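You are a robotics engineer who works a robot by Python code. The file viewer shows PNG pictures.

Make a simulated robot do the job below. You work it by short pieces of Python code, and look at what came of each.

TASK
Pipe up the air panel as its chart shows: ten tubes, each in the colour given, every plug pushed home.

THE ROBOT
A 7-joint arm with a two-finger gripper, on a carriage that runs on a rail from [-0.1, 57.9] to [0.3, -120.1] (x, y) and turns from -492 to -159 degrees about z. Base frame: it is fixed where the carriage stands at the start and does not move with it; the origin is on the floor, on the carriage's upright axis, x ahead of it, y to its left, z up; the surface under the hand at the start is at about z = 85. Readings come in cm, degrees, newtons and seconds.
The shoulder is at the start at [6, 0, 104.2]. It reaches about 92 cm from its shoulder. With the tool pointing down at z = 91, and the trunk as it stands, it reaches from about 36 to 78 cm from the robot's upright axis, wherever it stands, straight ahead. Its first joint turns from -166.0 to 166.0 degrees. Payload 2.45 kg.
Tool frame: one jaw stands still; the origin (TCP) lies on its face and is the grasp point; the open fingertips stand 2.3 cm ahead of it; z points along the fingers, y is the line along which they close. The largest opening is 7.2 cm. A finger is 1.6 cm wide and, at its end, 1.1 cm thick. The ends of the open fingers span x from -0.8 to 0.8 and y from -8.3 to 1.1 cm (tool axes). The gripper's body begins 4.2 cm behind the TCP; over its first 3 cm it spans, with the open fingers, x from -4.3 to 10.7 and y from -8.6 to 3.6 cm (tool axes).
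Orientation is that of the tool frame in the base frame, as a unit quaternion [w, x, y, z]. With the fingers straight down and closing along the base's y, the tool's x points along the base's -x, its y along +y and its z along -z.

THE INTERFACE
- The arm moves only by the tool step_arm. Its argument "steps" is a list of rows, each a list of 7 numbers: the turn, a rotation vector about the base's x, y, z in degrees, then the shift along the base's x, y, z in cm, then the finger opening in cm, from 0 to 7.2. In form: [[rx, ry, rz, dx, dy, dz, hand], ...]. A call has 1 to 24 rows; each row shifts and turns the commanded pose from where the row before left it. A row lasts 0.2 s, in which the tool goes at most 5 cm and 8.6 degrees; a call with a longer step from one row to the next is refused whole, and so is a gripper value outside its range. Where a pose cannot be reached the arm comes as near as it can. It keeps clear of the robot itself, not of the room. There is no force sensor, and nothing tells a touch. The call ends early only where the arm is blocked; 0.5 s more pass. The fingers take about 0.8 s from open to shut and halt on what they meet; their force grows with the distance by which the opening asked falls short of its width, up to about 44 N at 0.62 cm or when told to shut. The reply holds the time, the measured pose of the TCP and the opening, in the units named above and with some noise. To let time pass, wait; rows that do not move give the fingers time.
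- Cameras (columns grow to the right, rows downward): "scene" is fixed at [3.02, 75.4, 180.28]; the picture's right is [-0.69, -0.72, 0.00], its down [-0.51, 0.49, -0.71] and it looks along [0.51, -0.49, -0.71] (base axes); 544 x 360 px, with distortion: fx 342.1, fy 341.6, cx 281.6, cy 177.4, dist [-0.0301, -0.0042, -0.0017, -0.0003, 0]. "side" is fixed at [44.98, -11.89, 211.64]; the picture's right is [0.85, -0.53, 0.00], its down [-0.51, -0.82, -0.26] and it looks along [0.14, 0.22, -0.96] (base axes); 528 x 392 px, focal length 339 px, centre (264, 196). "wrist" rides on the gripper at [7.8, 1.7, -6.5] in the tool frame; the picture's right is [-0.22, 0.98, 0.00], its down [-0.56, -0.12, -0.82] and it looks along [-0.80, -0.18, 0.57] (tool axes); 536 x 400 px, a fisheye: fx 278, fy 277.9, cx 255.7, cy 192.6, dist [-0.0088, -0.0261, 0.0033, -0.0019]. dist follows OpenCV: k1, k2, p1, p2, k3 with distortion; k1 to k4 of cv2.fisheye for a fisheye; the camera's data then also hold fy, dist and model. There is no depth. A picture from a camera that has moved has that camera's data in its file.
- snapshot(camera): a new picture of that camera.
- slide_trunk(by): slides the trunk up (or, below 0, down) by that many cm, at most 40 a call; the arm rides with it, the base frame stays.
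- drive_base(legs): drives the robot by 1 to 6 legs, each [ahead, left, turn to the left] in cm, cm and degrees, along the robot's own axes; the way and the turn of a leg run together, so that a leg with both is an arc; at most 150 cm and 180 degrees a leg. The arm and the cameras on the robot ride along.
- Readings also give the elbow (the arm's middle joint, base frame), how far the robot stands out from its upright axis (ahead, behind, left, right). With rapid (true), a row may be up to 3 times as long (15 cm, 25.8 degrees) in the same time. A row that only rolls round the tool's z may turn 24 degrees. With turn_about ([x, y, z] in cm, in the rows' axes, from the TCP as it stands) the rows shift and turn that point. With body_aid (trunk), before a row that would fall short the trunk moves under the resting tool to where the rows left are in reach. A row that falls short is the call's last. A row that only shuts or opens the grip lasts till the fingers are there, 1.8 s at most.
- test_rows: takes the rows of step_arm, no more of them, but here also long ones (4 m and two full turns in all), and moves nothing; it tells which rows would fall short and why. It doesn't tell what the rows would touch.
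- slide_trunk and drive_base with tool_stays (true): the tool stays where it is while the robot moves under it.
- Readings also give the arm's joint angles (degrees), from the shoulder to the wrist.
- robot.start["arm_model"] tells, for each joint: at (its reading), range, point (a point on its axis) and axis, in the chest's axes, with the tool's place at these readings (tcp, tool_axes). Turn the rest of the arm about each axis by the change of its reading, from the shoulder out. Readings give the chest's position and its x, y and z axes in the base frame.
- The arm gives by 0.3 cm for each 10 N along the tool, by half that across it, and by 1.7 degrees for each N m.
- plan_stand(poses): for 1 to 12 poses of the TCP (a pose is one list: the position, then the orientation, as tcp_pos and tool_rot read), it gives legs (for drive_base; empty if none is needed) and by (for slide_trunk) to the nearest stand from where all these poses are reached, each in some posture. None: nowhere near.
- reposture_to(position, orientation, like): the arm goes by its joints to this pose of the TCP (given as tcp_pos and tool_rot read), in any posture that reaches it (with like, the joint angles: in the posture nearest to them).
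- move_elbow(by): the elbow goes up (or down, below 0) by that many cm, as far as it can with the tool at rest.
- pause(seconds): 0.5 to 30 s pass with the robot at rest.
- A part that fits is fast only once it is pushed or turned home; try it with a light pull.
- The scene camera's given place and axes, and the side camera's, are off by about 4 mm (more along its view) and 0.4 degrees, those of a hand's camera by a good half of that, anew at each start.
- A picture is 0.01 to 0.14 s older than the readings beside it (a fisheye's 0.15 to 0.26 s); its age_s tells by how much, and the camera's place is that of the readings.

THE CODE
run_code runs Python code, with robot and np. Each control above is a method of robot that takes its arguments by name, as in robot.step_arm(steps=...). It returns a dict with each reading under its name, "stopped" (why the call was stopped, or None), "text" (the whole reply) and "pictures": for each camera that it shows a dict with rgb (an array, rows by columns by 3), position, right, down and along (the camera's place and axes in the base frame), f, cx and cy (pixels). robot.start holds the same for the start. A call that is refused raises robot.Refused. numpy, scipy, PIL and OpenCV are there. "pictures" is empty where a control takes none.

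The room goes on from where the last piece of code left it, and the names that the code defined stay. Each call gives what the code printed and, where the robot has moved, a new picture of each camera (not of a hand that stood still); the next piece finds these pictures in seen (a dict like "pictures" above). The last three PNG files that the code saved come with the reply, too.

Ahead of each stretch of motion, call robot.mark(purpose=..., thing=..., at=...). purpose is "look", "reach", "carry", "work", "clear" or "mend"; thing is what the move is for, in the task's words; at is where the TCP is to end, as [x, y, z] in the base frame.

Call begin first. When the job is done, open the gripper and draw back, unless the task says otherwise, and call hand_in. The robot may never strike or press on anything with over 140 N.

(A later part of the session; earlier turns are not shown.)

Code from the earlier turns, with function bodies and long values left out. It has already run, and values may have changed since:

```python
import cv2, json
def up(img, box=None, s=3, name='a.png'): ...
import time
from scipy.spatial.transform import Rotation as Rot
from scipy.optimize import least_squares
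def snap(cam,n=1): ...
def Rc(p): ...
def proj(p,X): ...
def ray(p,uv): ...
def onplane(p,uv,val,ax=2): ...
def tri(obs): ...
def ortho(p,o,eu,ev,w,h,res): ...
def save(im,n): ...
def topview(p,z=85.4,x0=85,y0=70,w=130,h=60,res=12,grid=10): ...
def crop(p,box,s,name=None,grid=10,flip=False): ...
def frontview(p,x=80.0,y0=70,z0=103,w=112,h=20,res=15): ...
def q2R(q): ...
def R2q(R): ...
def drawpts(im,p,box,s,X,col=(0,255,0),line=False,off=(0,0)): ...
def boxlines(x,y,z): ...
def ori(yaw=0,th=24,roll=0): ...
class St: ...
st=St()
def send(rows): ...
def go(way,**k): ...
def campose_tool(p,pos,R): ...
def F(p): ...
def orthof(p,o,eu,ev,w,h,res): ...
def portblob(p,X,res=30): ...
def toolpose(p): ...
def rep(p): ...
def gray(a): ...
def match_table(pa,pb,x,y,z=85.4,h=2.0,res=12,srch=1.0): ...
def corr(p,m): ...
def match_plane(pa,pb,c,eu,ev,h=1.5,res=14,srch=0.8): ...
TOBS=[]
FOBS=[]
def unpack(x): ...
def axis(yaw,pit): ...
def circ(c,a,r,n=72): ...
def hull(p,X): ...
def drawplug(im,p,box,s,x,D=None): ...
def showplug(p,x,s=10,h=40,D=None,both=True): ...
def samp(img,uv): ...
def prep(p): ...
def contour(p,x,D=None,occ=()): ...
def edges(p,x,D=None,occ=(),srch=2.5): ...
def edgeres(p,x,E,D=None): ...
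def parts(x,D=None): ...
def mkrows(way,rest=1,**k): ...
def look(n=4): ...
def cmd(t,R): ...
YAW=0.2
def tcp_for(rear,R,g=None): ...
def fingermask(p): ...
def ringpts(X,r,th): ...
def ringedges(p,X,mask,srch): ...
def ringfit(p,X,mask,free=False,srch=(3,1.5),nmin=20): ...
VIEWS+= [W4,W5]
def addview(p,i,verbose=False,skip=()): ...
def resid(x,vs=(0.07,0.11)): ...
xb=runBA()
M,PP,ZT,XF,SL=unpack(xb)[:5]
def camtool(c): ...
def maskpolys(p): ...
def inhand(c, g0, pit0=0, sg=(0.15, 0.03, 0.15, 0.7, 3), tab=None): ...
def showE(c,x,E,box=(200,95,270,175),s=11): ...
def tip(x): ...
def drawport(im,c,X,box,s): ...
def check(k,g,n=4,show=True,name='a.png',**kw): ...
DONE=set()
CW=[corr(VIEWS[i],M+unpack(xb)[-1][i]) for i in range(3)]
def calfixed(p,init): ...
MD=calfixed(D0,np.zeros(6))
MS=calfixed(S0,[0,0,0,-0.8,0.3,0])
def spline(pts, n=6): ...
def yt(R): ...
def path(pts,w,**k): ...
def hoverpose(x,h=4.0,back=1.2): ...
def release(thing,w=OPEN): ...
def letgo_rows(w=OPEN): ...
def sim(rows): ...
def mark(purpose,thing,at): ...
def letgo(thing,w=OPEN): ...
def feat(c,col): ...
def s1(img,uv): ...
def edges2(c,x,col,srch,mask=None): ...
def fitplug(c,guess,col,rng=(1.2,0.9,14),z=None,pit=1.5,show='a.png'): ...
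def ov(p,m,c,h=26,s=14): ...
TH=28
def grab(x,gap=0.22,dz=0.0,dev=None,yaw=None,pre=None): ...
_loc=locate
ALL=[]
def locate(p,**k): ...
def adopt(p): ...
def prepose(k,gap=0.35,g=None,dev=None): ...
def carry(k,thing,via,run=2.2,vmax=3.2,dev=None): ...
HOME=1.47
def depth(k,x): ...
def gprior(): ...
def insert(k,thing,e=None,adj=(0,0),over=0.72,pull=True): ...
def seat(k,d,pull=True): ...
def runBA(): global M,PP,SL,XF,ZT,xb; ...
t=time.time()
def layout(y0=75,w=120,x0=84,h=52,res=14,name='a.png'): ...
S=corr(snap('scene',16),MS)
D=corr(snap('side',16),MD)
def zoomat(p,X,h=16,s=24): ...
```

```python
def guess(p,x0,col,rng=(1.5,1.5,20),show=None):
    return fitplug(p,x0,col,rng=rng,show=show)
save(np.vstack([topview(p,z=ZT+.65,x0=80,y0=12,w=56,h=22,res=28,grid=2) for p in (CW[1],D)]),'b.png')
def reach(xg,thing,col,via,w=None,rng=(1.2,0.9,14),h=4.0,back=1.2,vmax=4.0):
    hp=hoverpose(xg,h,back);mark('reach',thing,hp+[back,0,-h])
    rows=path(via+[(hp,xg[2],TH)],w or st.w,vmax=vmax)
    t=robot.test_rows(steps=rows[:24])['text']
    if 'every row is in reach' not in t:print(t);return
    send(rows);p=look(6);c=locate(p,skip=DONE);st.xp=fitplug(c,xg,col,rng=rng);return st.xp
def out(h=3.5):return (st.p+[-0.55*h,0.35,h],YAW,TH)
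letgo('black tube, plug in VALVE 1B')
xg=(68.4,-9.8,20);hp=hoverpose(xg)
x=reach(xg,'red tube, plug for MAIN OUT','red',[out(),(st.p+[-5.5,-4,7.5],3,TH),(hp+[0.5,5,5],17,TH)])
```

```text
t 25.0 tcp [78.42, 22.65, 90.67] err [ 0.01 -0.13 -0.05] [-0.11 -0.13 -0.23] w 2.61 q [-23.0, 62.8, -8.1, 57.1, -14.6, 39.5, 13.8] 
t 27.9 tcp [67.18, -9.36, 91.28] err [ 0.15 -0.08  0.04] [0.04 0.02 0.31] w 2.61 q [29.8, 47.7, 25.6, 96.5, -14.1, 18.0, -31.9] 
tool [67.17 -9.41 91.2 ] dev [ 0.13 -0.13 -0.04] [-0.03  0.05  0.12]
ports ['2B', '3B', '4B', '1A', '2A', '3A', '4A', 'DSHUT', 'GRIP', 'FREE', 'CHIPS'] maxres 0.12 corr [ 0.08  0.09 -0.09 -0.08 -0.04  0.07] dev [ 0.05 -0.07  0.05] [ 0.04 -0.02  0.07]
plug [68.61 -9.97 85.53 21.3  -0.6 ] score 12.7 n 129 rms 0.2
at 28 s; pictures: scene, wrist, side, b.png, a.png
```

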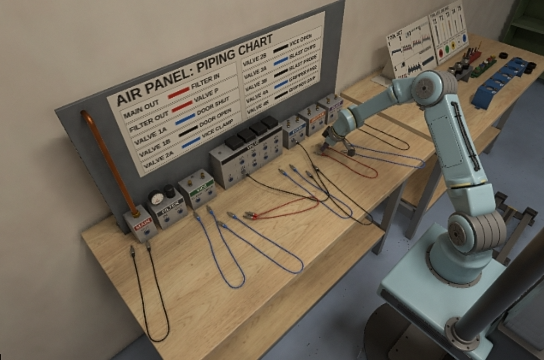

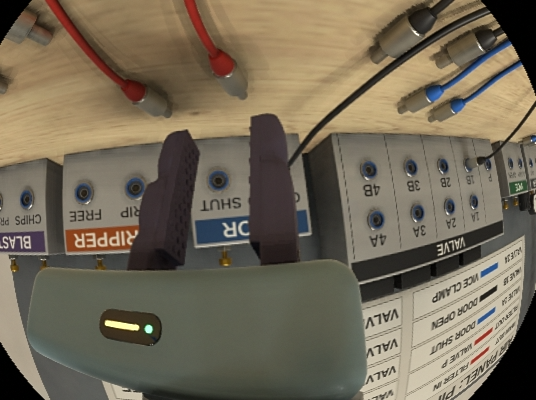

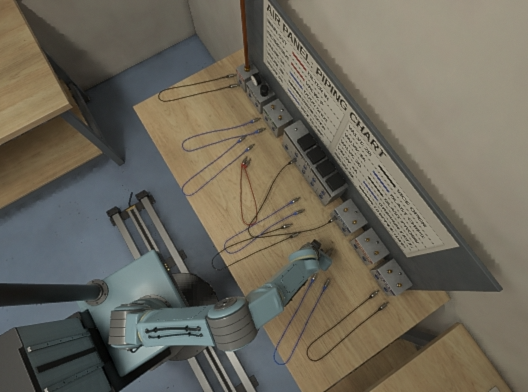

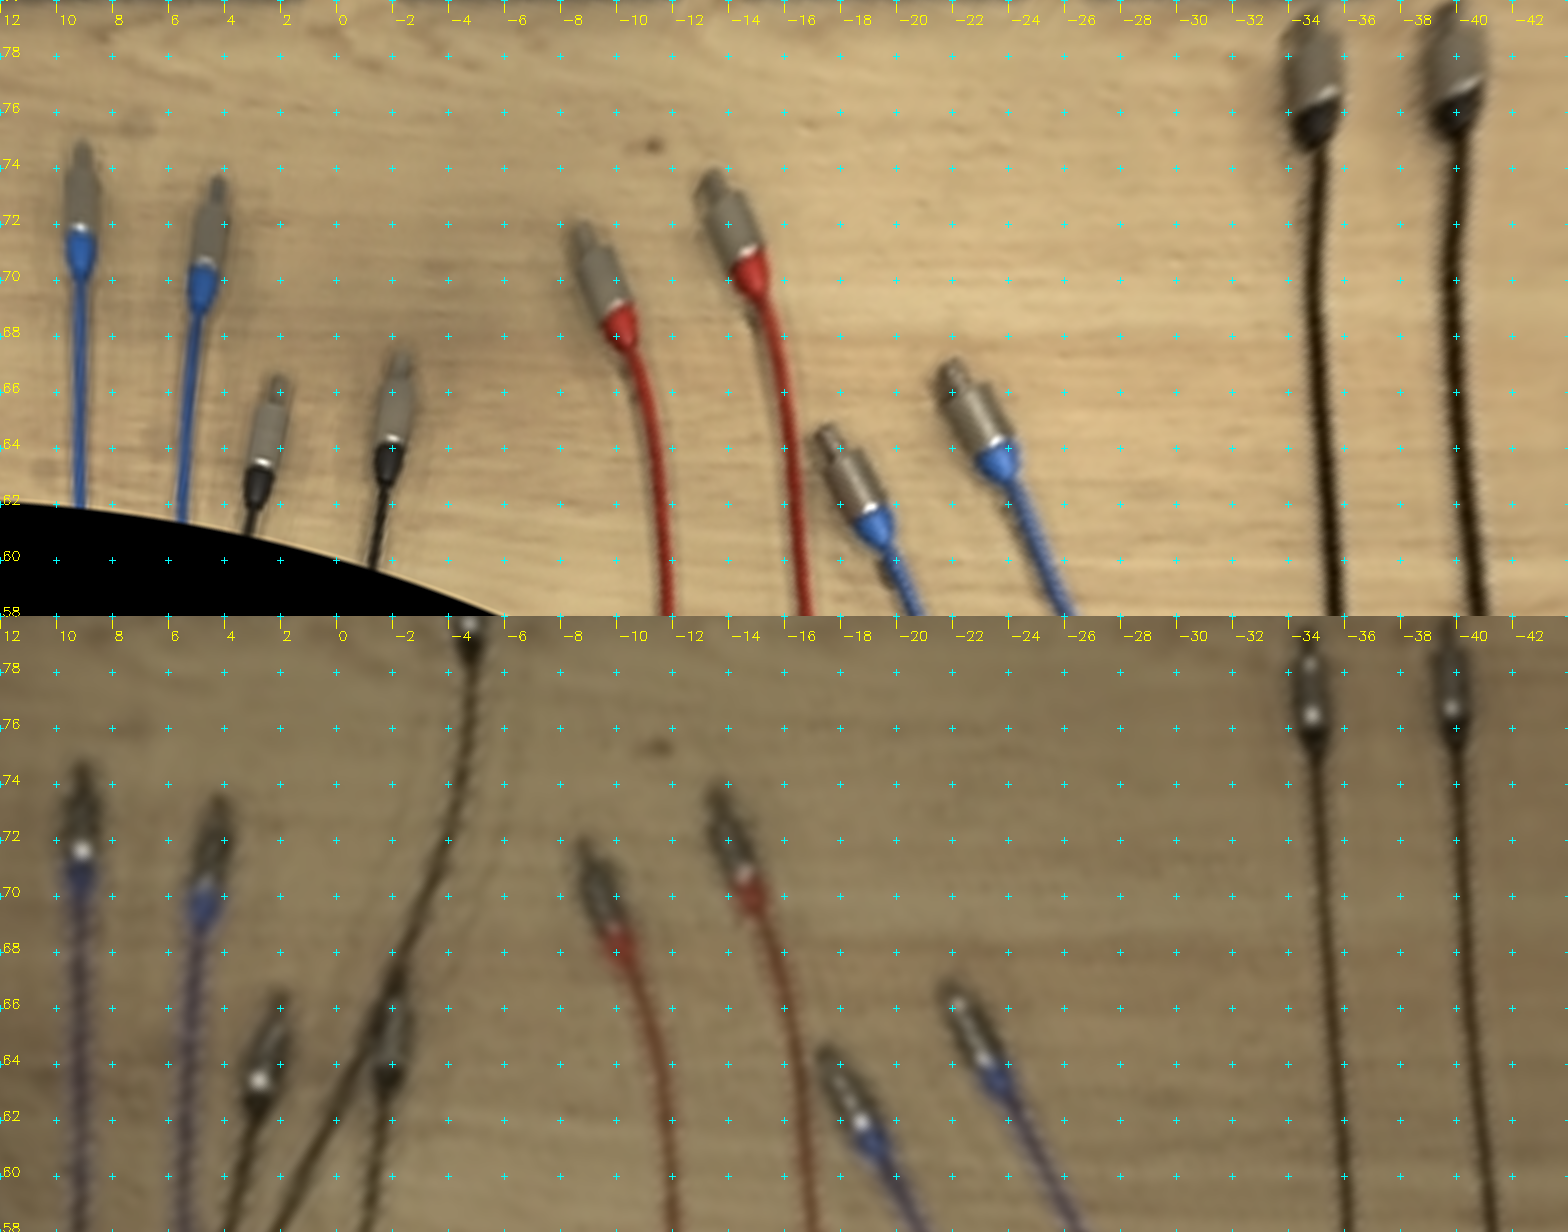

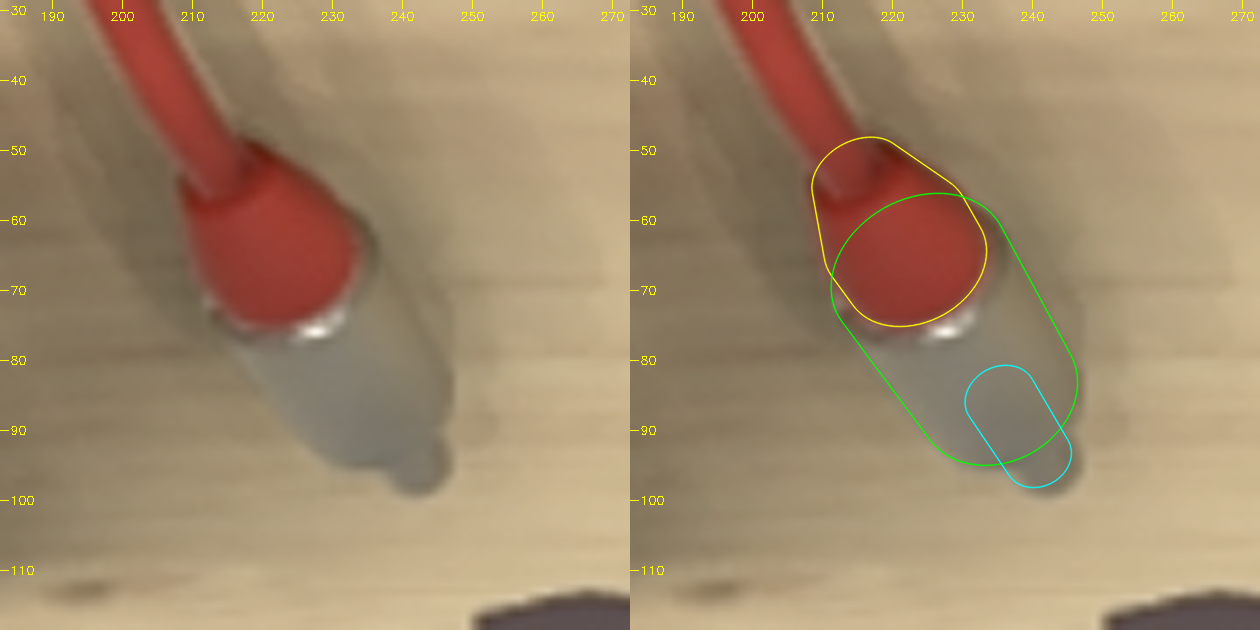

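```python
v=grab(x,yaw=22)
liftpts=[(np.array([68.0,-10.5,97]),16,30),(np.array([66,-12.5,118]),6,48),(np.array([67,-13,138]),0,66),(np.array([67,-12,149]),0,72)]
rows=path(liftpts,0.0,vmax=4.2);print(len(rows),robot.test_rows(steps=rows)['text'])
```

```text
corner over bench 0.07
t 29.9 tcp [68.46, -9.39, 87.45] err [ 0.09 -0.19  0.18] [-0.11 -0.09 -0.04] w 1.11 q [29.0, 53.0, 25.2, 93.4, -15.1, 16.2, -33.1] 
tool [68.53 -9.46 87.45] dev [ 0.16 -0.27  0.18] [-0.03 -0.03 -0.1 ]
ports ['2B', '3B', '4B', '1A', '2A', '3A', '4A', 'GRIP', 'FREE', 'CHIPS'] maxres 0.17 corr [ 0.08 -0.04 -0.16 -0.   -0.02  0.03] dev [-0.01 -0.21  0.13] [ 0.   -0.02 -0.13]
grip [ 0.93 -0.54  1.51  0.92  0.08] plug [68.46 -9.94 85.62 22.8   0.11]
18 every row is in reach
at 30 s; pictures: scene, wrist, side, a.png
```

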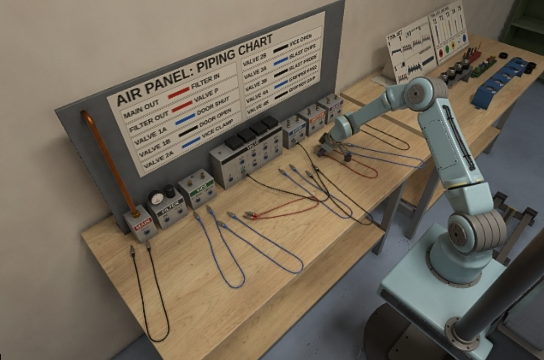

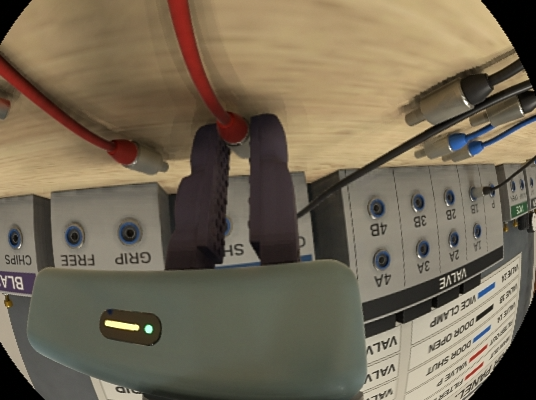

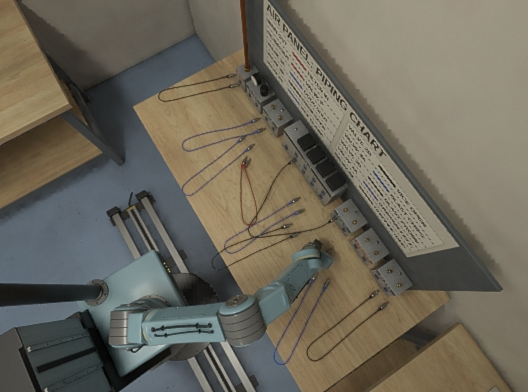

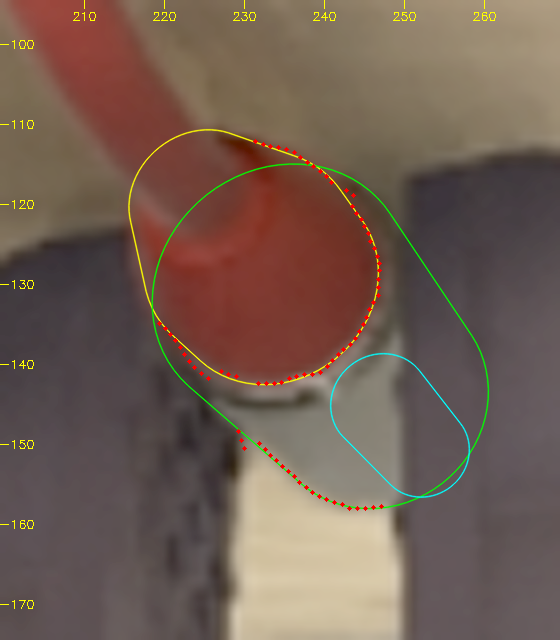

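```python
mark('carry','red tube, to MAIN OUT and FILTER IN',[78.7,63.1,90.8])
r=send(rows)
S=corr(snap('scene',3),MS);D=corr(snap('side',3),MD)
save(np.hstack([crop(S,(280,0,420,200),5),crop(D,(260,170,400,370),5)]),'a.png')
```

```text
t 33.8 tcp [66.89, -12.25, 149.19] err [-0.11 -0.25  0.19] [ 0.16 -0.18 -0.03] w 1.11 q [37.4, 18.8, 35.6, 57.3, -10.9, 41.0, -21.5]
at 35 s; pictures: scene, wrist, side, a.png
```

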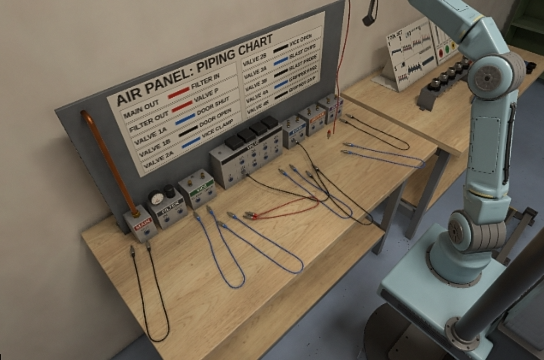

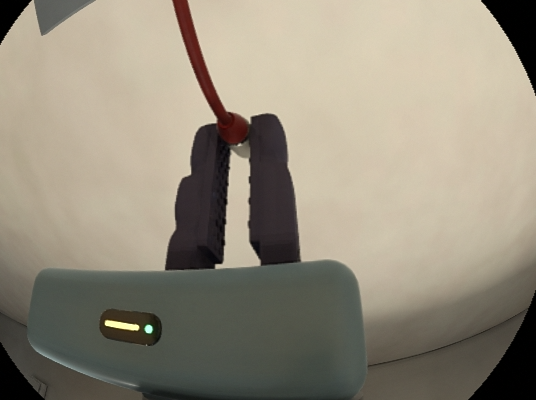

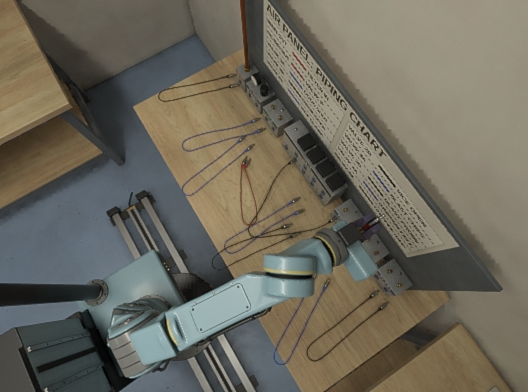

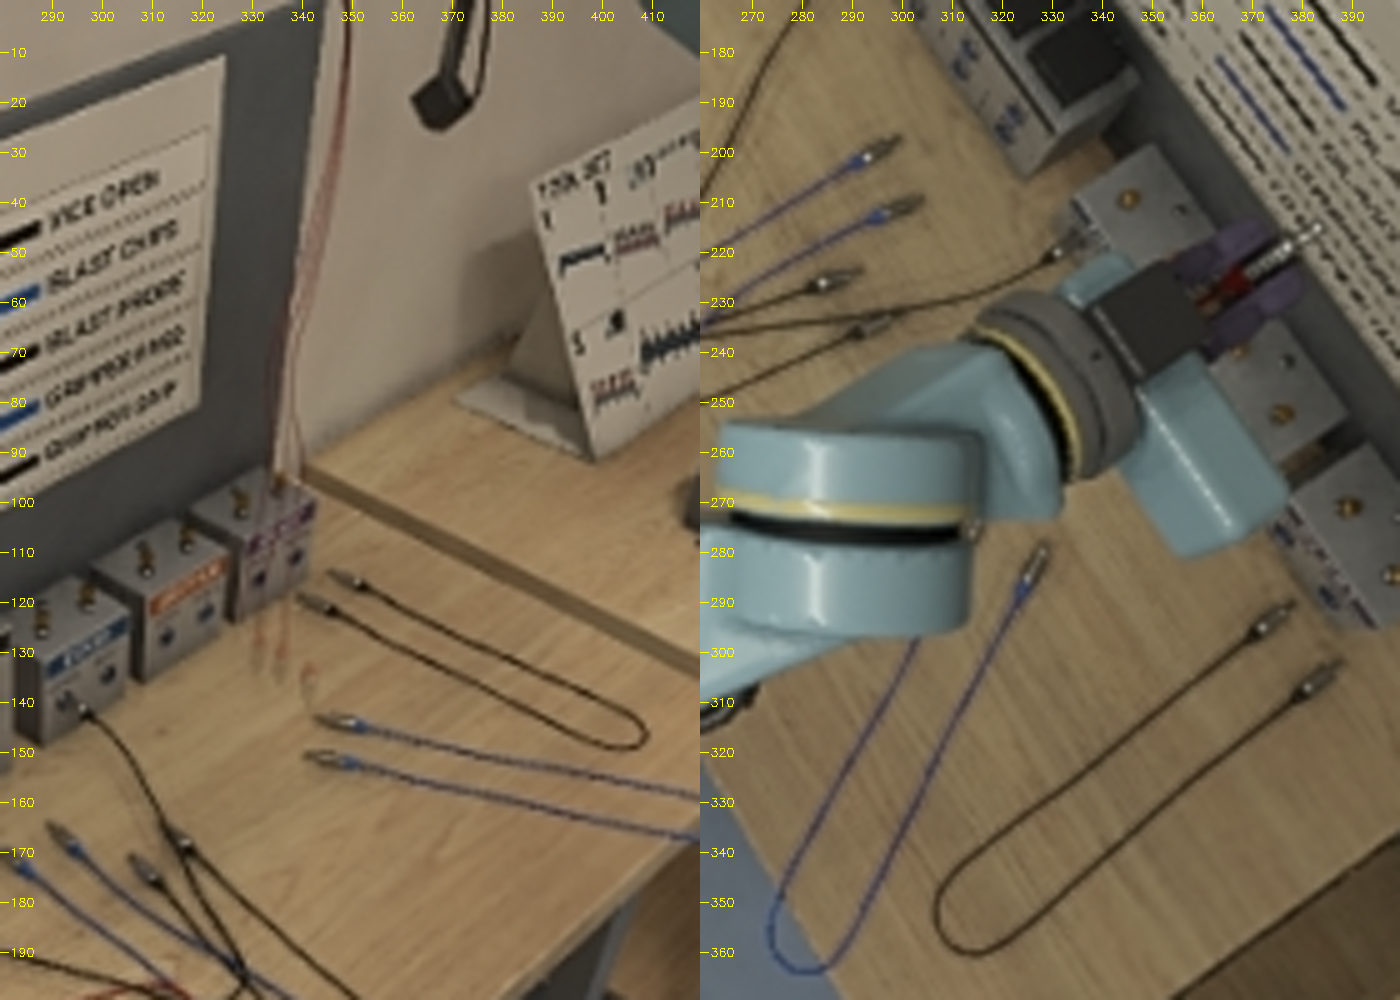

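```python
def chest(r):return np.array(r['chest position']),np.array(r['chest axes']).T
def rebase(r0,r1):
    (p0,A0),(p1,A1)=chest(r0),chest(r1);Q=A1@A0.T;Q=Rot.from_matrix(Q).as_matrix();st.p=p1+Q@(st.p-p0);st.R=Q@st.R;st.r=r1
    print('robot',r1['robot x, y, heading'],'chest',r1['chest position'],'tcp',r1['tcp_pos'],'err',(np.array(r1['tcp_pos'])-st.p).round(2),r1['stopped'],'t',r1['time'])
def drive(dy):
    r0=st.r;r=robot.drive_base(legs=[[0,float(dy),0]]);rebase(r0,r);return r
print([(z,proj(S,[65.5,-12.6,z])[0].round(0).tolist()) for z in(88,90,92,94,96)])
r=drive(42);print(r['text'])
ims=[]
for i in range(4):
    S=corr(snap('scene',1),MS);ims.append(crop(S,(220,20,330,230),4))
save(np.hstack(ims),'a.png')
print([(z,proj(S,[65.5,st.p[1]-.6,z])[0].round(0).tolist()) for z in(88,90,92,94,96)])
```

```text
[(88, [332.0, 150.0]), (90, [332.0, 146.0]), (92, [333.0, 143.0]), (94, [333.0, 139.0]), (96, [334.0, 135.0])]
robot [0.18, 41.9, -0.0] chest [-0.1, 41.88, 104.22] tcp [66.92, 29.66, 149.17] err [-0.01 -0.23  0.25] None t 41.0
time: 41.0
tcp_pos: [66.92, 29.66, 149.17]
tool_rot: [0.589, 0.001, 0.808, 0.0]
width: 1.11
joint angles: [37.4, 18.8, 35.6, 57.4, -10.9, 40.9, -21.5]
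elbow: [20.0, 33.92, 141.63]
trunk travel left (down, up): [-52.5, 6.5]
robot x, y, heading: [0.18, 41.9, -0.0]
stands out: [69.5, 22.8, 37.1, 183.0]
chest position: [-0.1, 41.88, 104.22]
chest axes: [[1.0, -0.0015, 0.0], [0.0015, 1.0, -0.0002], [0.0, 0.0002, 1.0]]
[(88, [254.0, 205.0]), (90, [254.0, 201.0]), (92, [253.0, 197.0]), (94, [253.0, 193.0]), (96, [253.0, 189.0])]
at 42 s; pictures: scene, wrist, side, a.png
```

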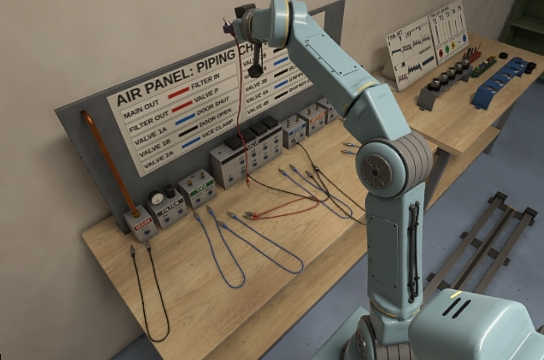

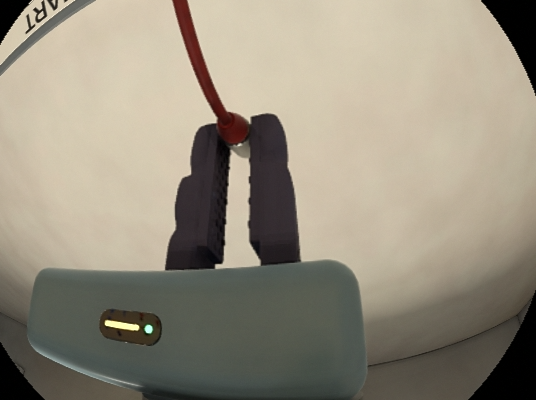

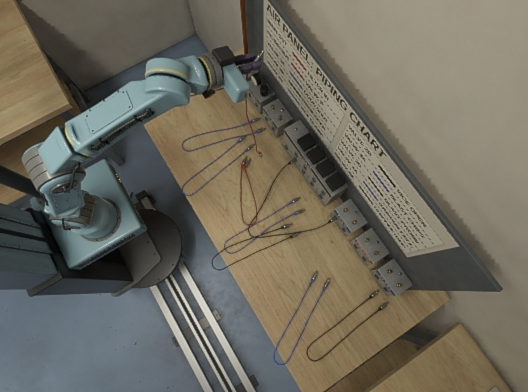

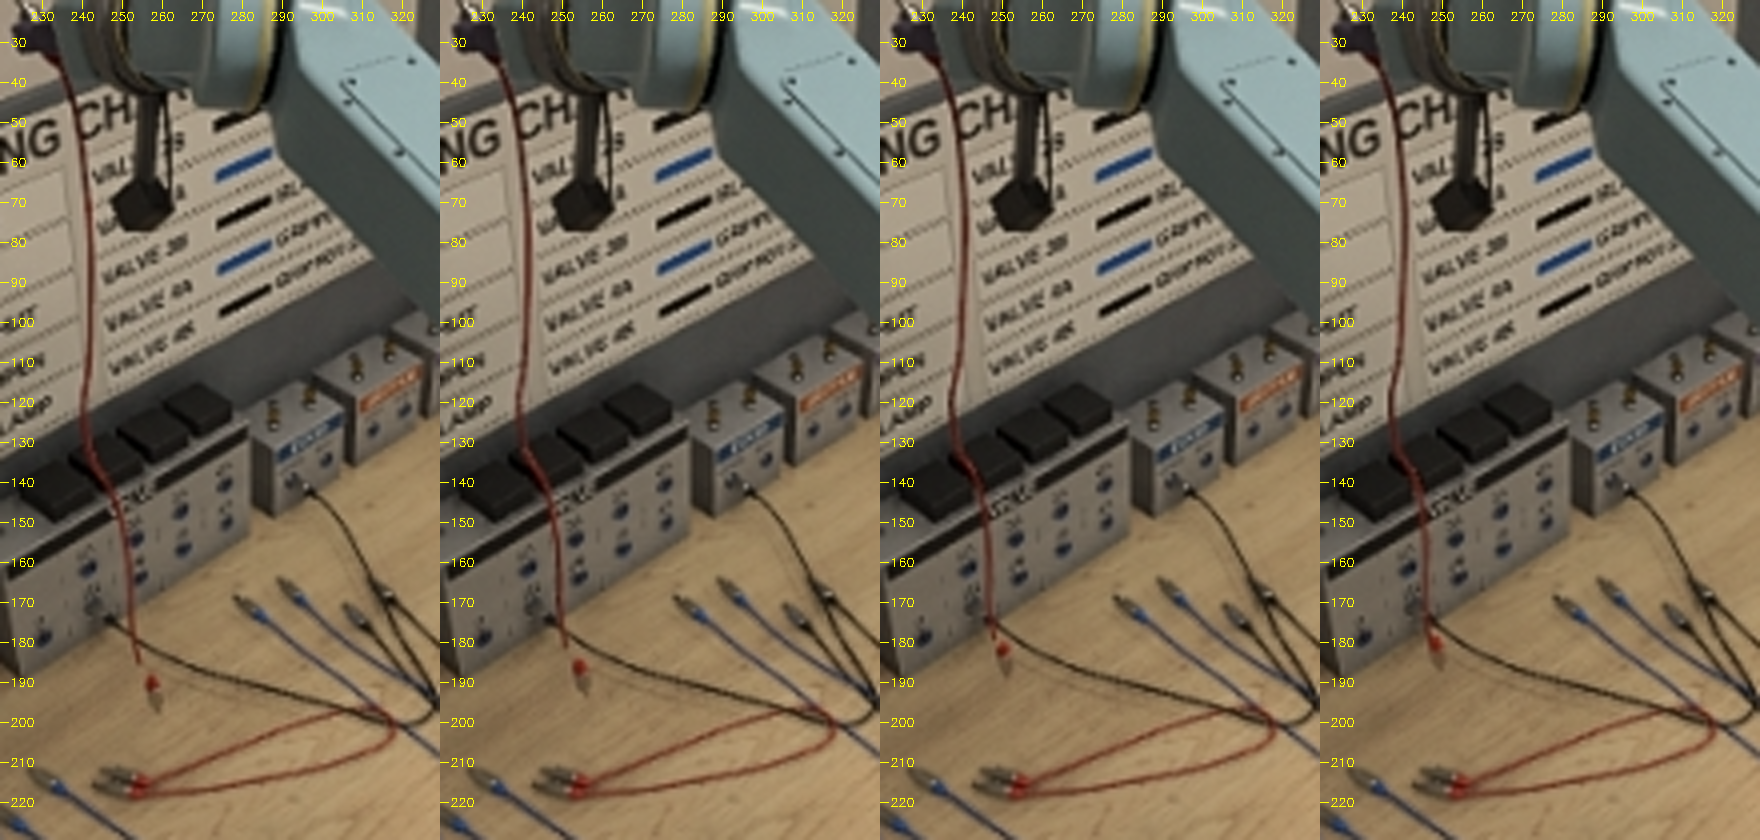

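```python
p0=st.p.copy();p1=np.array([74.0,56.2,143.0]);n=15
v=1-np.cos(2*np.pi*(np.arange(n)+.5)/n);v/=v.sum()
dR=np.degrees(Rot.from_matrix(ori(0,72)@st.R.T).as_rotvec())
rows=[[*map(float,dR*f),*map(float,(p1-p0)*f),0.0] for f in v]
sp,sR=st.p,st.R;st.p,st.R=sim(rows)
rows2=path([(np.array([73.5,56.2,139.0]),0,70),(np.array([64,56.2,137.3]),0,66),(np.array([55,56.4,132.5]),0,60),(np.array([53,57,124]),0,52)],0.0,vmax=3.0)
st.p,st.R=sp,sR
print(len(rows2),robot.test_rows(steps=rows+rows2[:9])['text'])
r=send(rows+rows2)
layout(y0=80,w=70,res=16)
```

```text
14 every row is in reach
t 50.5 tcp [55.75, 56.26, 132.07] err [-0.03 -0.2   0.14] [ 0.06 -0.47 -0.1 ] w 1.11 q [-19.7, 1.0, 3.3, 102.0, -55.8, 31.5, 48.4] 
t 51.9 tcp [53.05, 56.77, 124.17] err [ 0.05 -0.23  0.17] [ 0.1   0.15 -0.21] w 1.11 q [-20.4, 1.4, 4.2, 112.1, -57.1, 29.7, 54.9]
at 53 s; pictures: scene, wrist, side, a.png
```

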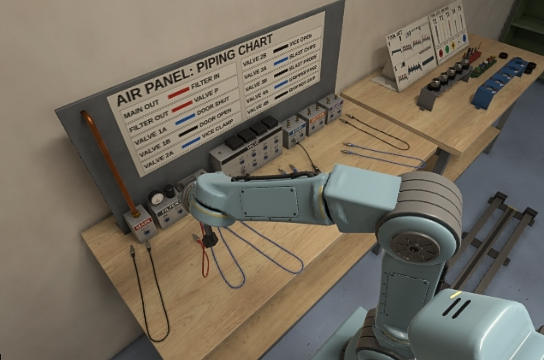

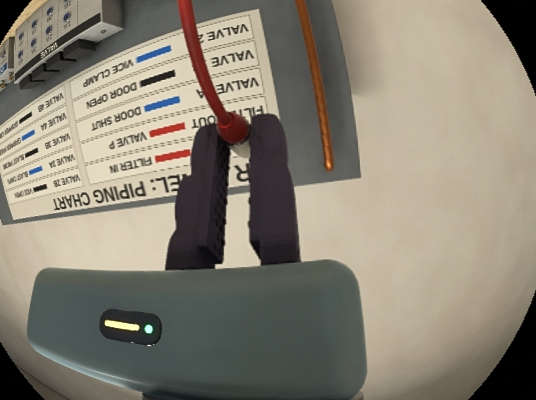

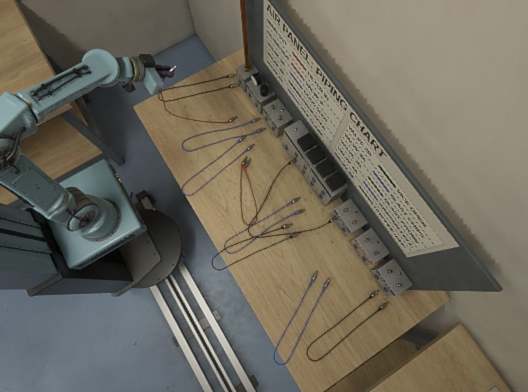

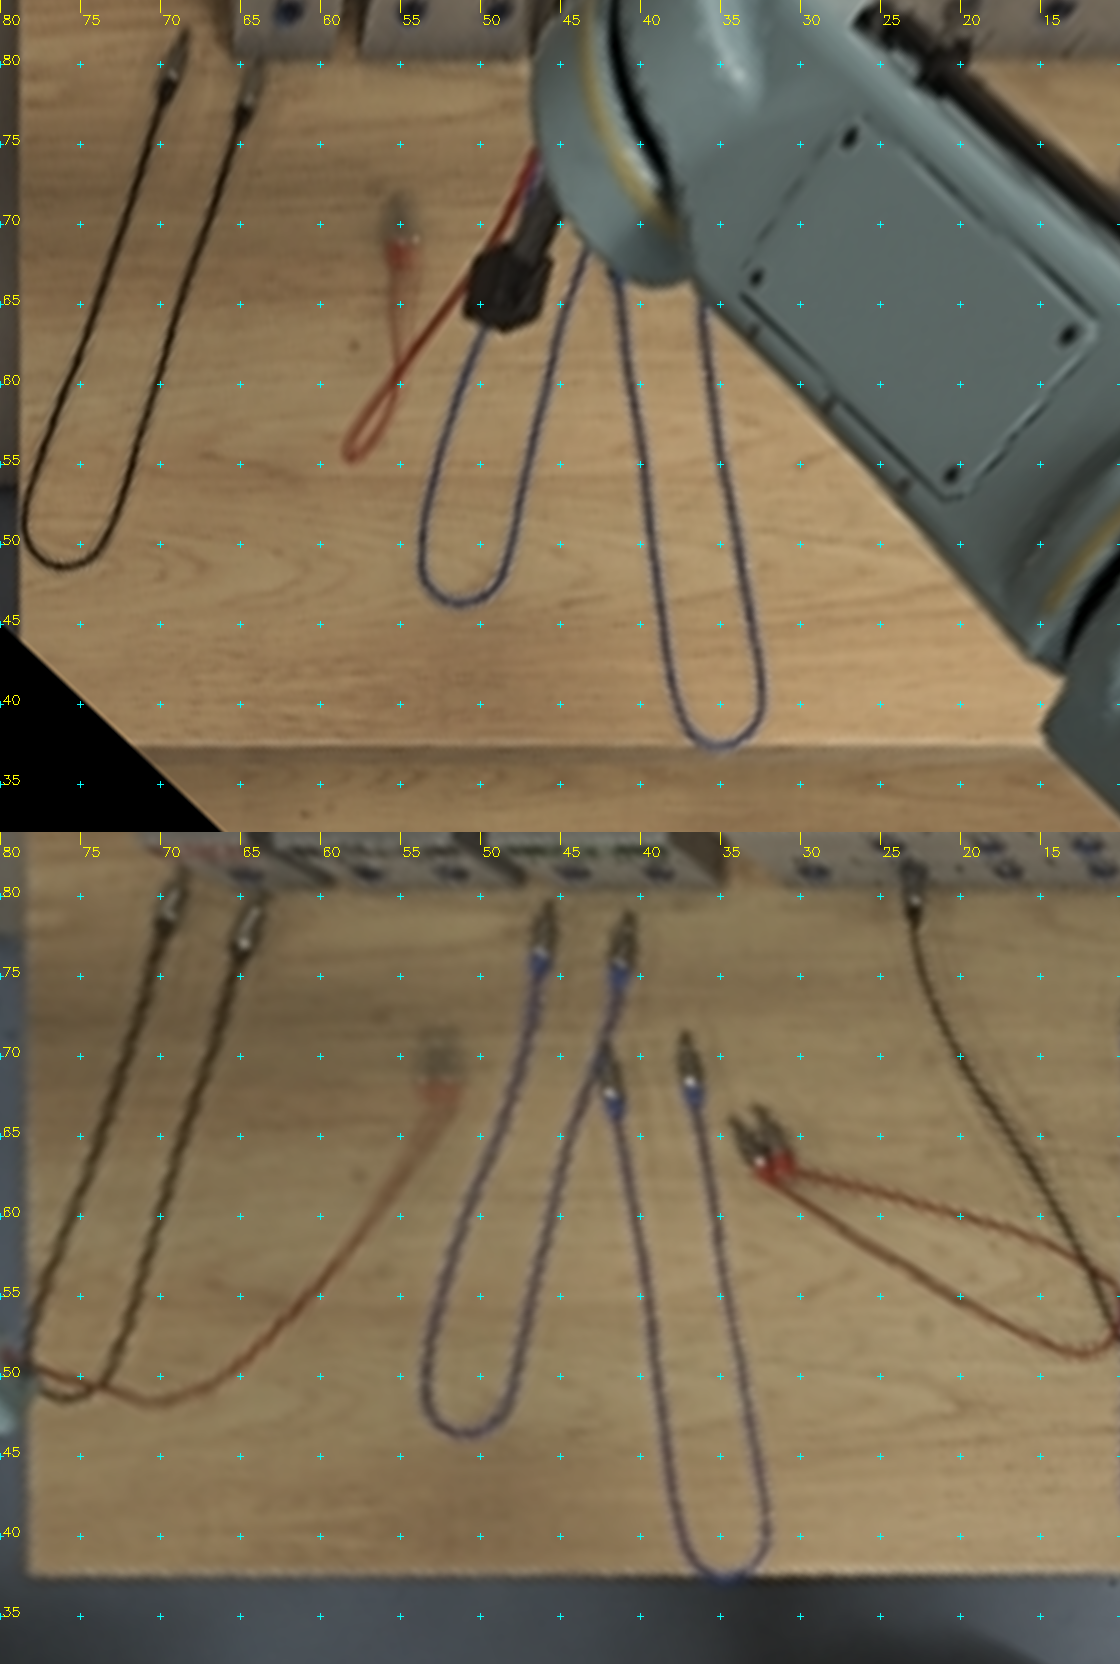

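```python
def trunk(by,stay=False):
    r0=st.r;r=robot.slide_trunk(by=float(by),tool_stays=stay)
    if stay:st.r=r;print(r['text'])
    else:rebase(r0,r)
trunk(-11)
st.g=np.r_[0.90,-0.565,1.55,0.5,0.3]
pe=prepose('MAIN',gap=1.6);print(pe,st.p)
rows=path([(np.array([56,60,104.]),0,40),(np.array([64,63,95.]),0,TH),(pe-[4.5,0,-0.3],YAW,TH),(pe-[2,0,0],YAW,TH),(pe,YAW,TH)],0.0,vmax=3.2)
print(len(rows),robot.test_rows(steps=rows)['text'])
r=send(rows)
p,c,v,x=check('MAIN',gprior(),pit0=st.g[4])
layout(y0=80,w=70,res=16,name='b.png')
```

```text
robot [0.18, 41.95, -0.0] chest [-0.06, 41.96, 93.24] tcp [53.03, 56.8, 113.18] err [-0.02 -0.25  0.17] None t 55.3
[75.42111899 63.19166464 90.67204418] [ 53.05395493  57.04999703 113.00937988]
14 every row is in reach
t 58.5 tcp [75.32, 62.77, 90.71] err [-0.1  -0.42  0.04] [-0.06 -0.38 -0.45] w 1.11 q [-11.5, 50.0, 15.5, 65.6, -44.7, 48.8, 25.7] 
tool [75.24 62.78 90.77] dev [-0.18 -0.41  0.09] [-0.17 -0.22 -0.38]
ports ['FIN', 'FOUT', 'CLAMP', 'VOPEN'] maxres 0.7 corr [ 0.18 -0.06 -0.07  0.04 -0.02  0.07] dev [-0.21 -0.2   0.01] [-0.09 -0.19 -0.41]
grip [ 0.88 -0.55  1.56  2.15  0.56] plug [75.17 62.44 88.89  1.95  0.75] tip-port [-1.76  0.02  0.02]
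at 59 s; pictures: scene, wrist, side, a.png, b.png
```

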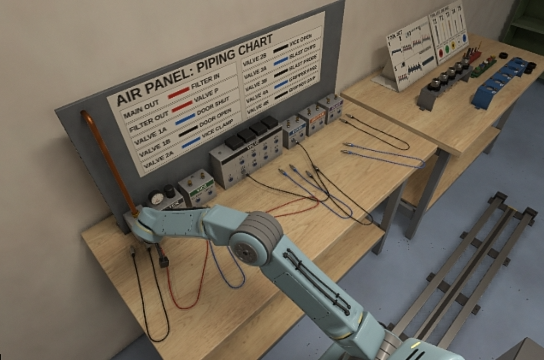

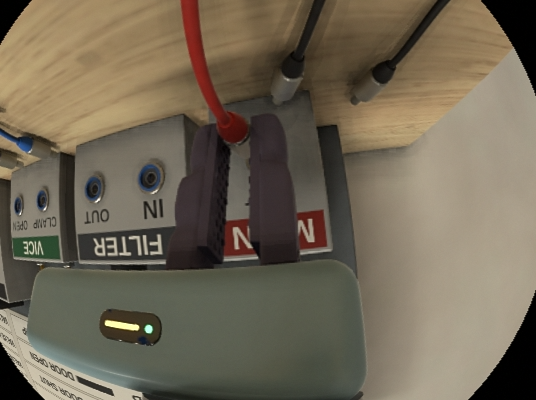

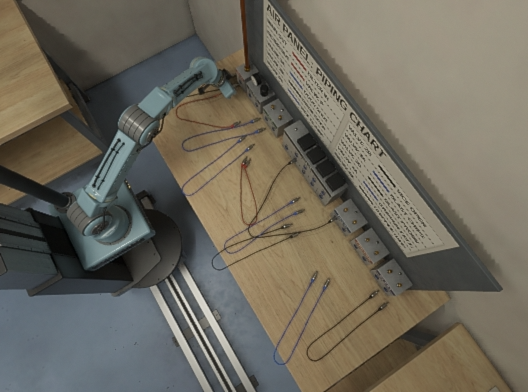

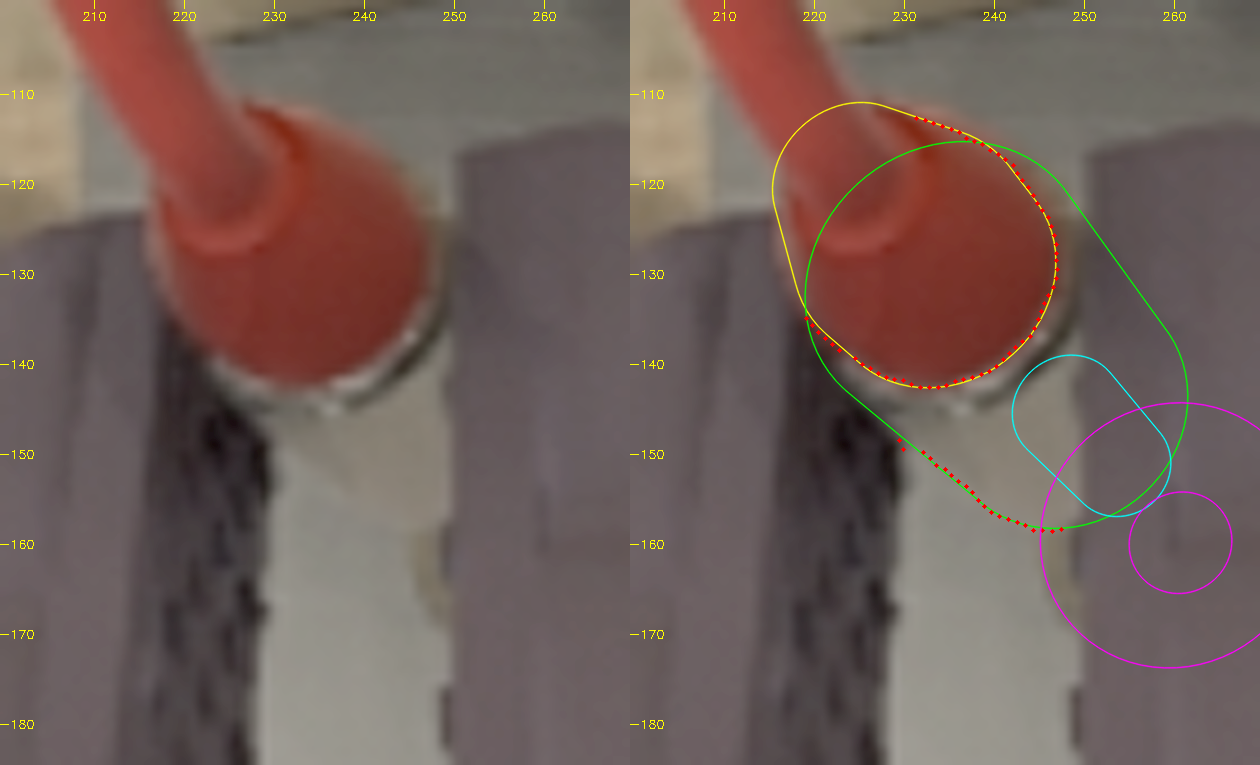

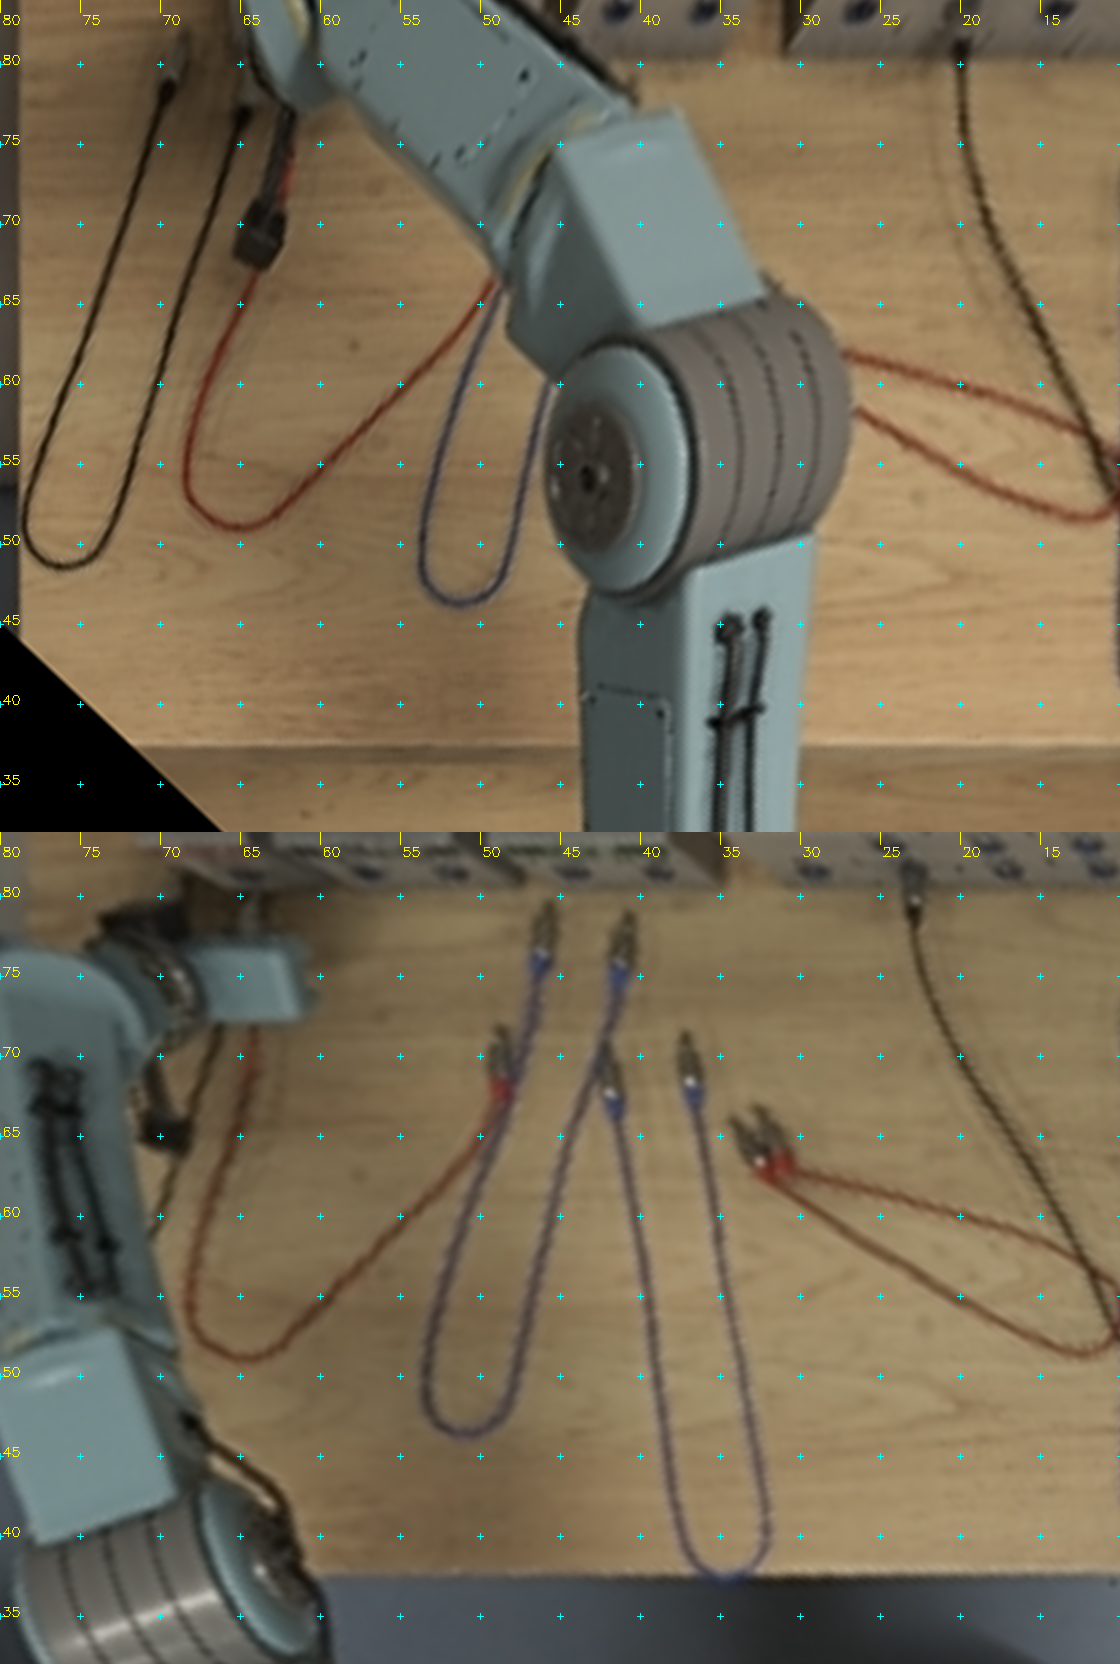

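```python
WM=p
for q in ALL:
    if q is WM or len(q['pobs'])>8:adopt(q)
ALL.clear();runBA();c=_loc(WM,skip=DONE|{'MAIN'})
im=frontview(c,x=XF+SL*62,y0=68,z0=96,w=23,h=12,res=70)
for y in np.arange(46,68,1.):cv2.line(im,(int((68-y)*70),0),(int((68-y)*70),8),(0,255,0),1)
save(im,'a.png')
def prof(c,z,ya,yb,x=None):
    x=XF+SL*ya if x is None else x
    return orthof(c,[x,ya,z+.2],[0,-1,0],[0,0,-1],ya-yb,0.4,100).mean(0)
def edge_y(c,z,y,ch=lambda a:a.mean(1),h=.5):
    a=ch(prof(c,z,y+h,y-h));g=np.abs(np.convolve(a,[1,1,1,0,-1,-1,-1],'same'));g[:5]=0;g[-5:]=0;return round(y+h-g.argmax()/100,2)
for z in(85.6,86.2,87):print(z,[edge_y(c,z,y) for y in(65.7,59.7,57.7,47.6)])
red=lambda a:a[:,0]-a[:,1]
for z in(92.4,93.9):print(z,[edge_y(c,z,y,red) for y in(65.5,)],[edge_y(c,z,y) for y in(57.4,47.8)])
```

```text
rms 0.4942642201553137
[ 0.019 -0.045  0.013  0.024  0.022  0.172 80.403 -0.003 88.918 93.926 84.89  80.7  ]
[0.054 0.076 0.051 0.086 0.071 0.036 0.059 0.001 0.082 0.08  0.085 0.067]
{'MAIN': 62.53, 'FIN': 55.2, 'FOUT': 49.99, 'CLAMP': 42.7, 'VOPEN': 37.49, 'P': 28.06, '1B': 22.06, '2B': 16.23, '3B': 10.42, '4B': 4.62, '1A': 22.05, '2A': 16.23, '3A': 10.42, '4A': 4.63, 'DOPEN': -4.9, 'DSHUT': -10.12, 'GRIP': -17.44, 'FREE': -22.65, 'CHIPS': -29.95, 'PROBE': -35.23} [0.06 0.06 0.08 0.03 0.03 0.05]
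ports ['FIN', 'FOUT', 'CLAMP', 'VOPEN'] maxres 0.05 corr [ 0.05 -0.06  0.01  0.04  0.01  0.08] dev [-0.16 -0.33 -0.01] [-0.08 -0.19 -0.37]
85.6 [np.float64(65.78), np.float64(59.46), np.float64(57.72), np.float64(47.35)]
86.2 [np.float64(65.8), np.float64(60.02), np.float64(57.76), np.float64(47.41)]
87 [np.float64(65.84), np.float64(59.93), np.float64(57.73), np.float64(47.48)]
92.4 [np.float64(65.5)] [np.float64(57.65), np.float64(47.69)]
93.9 [np.float64(65.5)] [np.float64(57.63), np.float64(47.45)]
at 59 s; pictures: a.png
```

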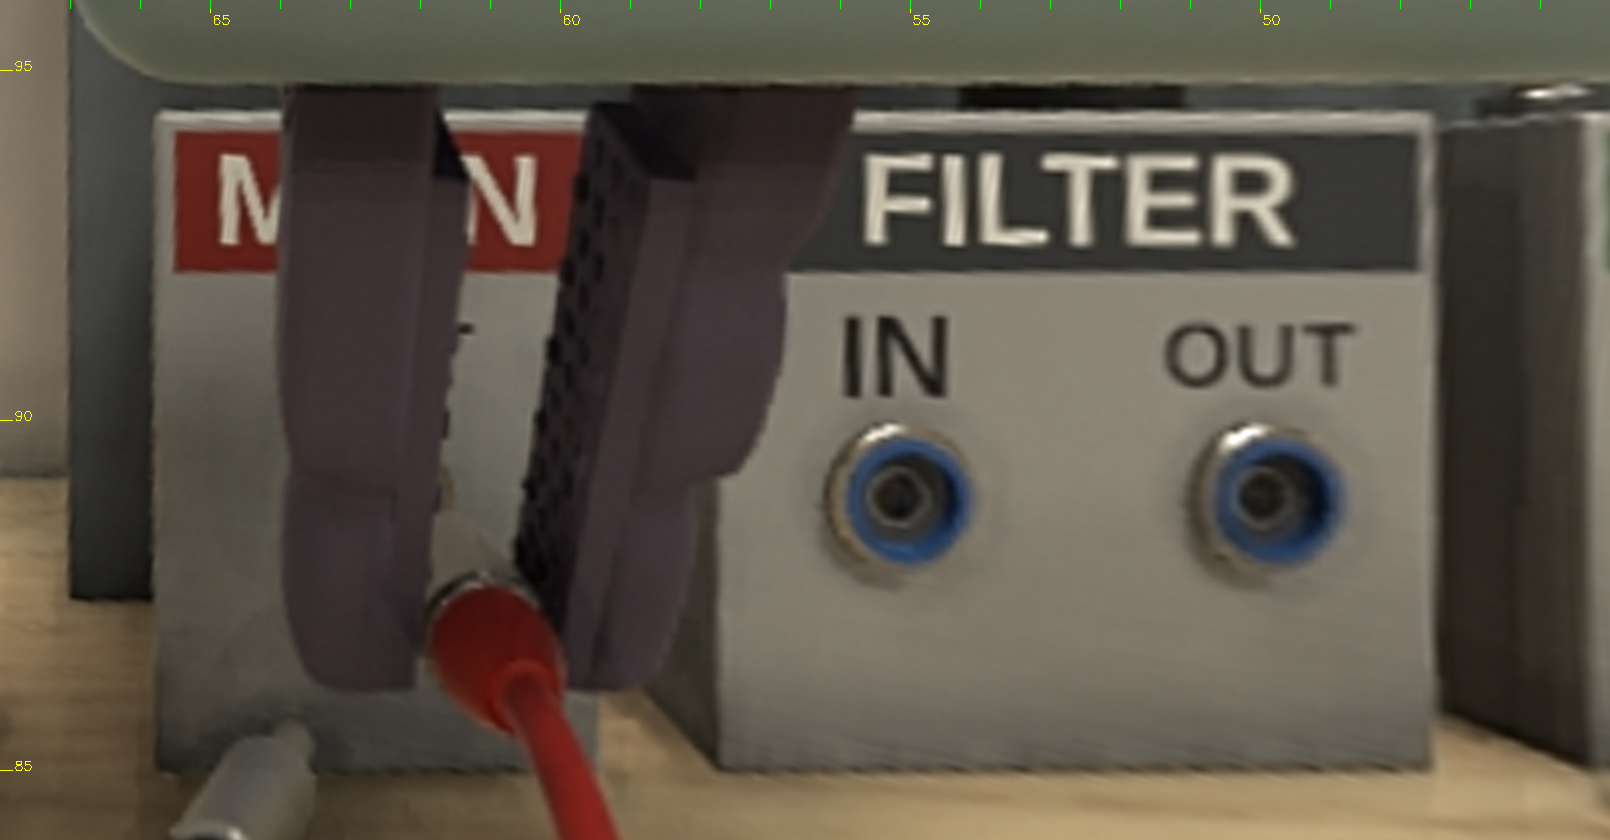

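```python
PP['MAIN'][1]=62.62
_run=runBA
def runBA():
    _run();PP['MAIN'][1]=PP['FIN'][1]+7.42
def inhand(c,g0,pit0=0,sg=(0.12,0.02,0.12,0.35,3),tab=None):
    t,R=camtool(c)
    def X(v):
        a=R@(ori(0,TH).T@axis(v[3],v[4]))
        return np.r_[t+R@v[:3],np.degrees(np.arctan2(a[1],a[0])),np.degrees(np.arcsin(a[2]))]
    v0=np.r_[g0,0.3,pit0];v=v0.copy()
    for sr in (4,2.5,1.5,1.5):
        x=X(v);E=edges(c,x,srch=sr);E=[e for e in E if e[0]=='boot' and e[1][0]>221 or e[0]=='body' and 231<e[1][0]<247.5 and e[1][1]>proj(c,x[:3])[0][1]+16]
        f=lambda v:np.r_[edgeres(c,X(v),E)/0.7,(v-v0)/sg,[] if tab is None else [(X(v)[2]-tab)/0.04]]
        s=least_squares(f,v,loss='soft_l1',f_scale=2);v=s.x
    return v,X(v),E
v,x,E=inhand(c,gprior(),pit0=.3);e=tip(x)-PP['MAIN'];print(v.round(2),x.round(2),e.round(2))
d=-0.35-e[0]
r=send([[0,0,0.35,d*.55,float(-e[1]),float(-e[2]),0.0],[0,0,0,d*.45,0,0,0.0],[0]*7])
p,c,v,st.x=check('MAIN',gprior(),pit0=st.g[4])
```

```text
[ 0.83 -0.56  1.61  0.46 -0.05] [75.28 62.3  88.85  0.29  0.14] [-1.63 -0.3  -0.06]
t 59.3 tcp [76.53, 63.18, 90.76] err [-0.17 -0.31  0.03] [-0.08 -0.24 -0.22] w 1.11 q [-11.7, 52.3, 15.9, 60.9, -44.6, 51.4, 22.7] 
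tool [76.43 63.15 90.68] dev [-0.26 -0.34 -0.05] [-0.16 -0.15 -0.25]
ports ['FIN', 'FOUT', 'CLAMP'] maxres 0.09 corr [ 0.01  0.1  -0.03 -0.04 -0.05  0.02] dev [-0.27 -0.33  0.01] [-0.14 -0.19 -0.3 ]
grip [ 0.84 -0.56  1.6   0.58  0.84] plug [76.45 62.6  88.94  0.83  1.03] tip-port [-0.46  0.03  0.08]
at 59 s; pictures: scene, wrist, side, a.png
```

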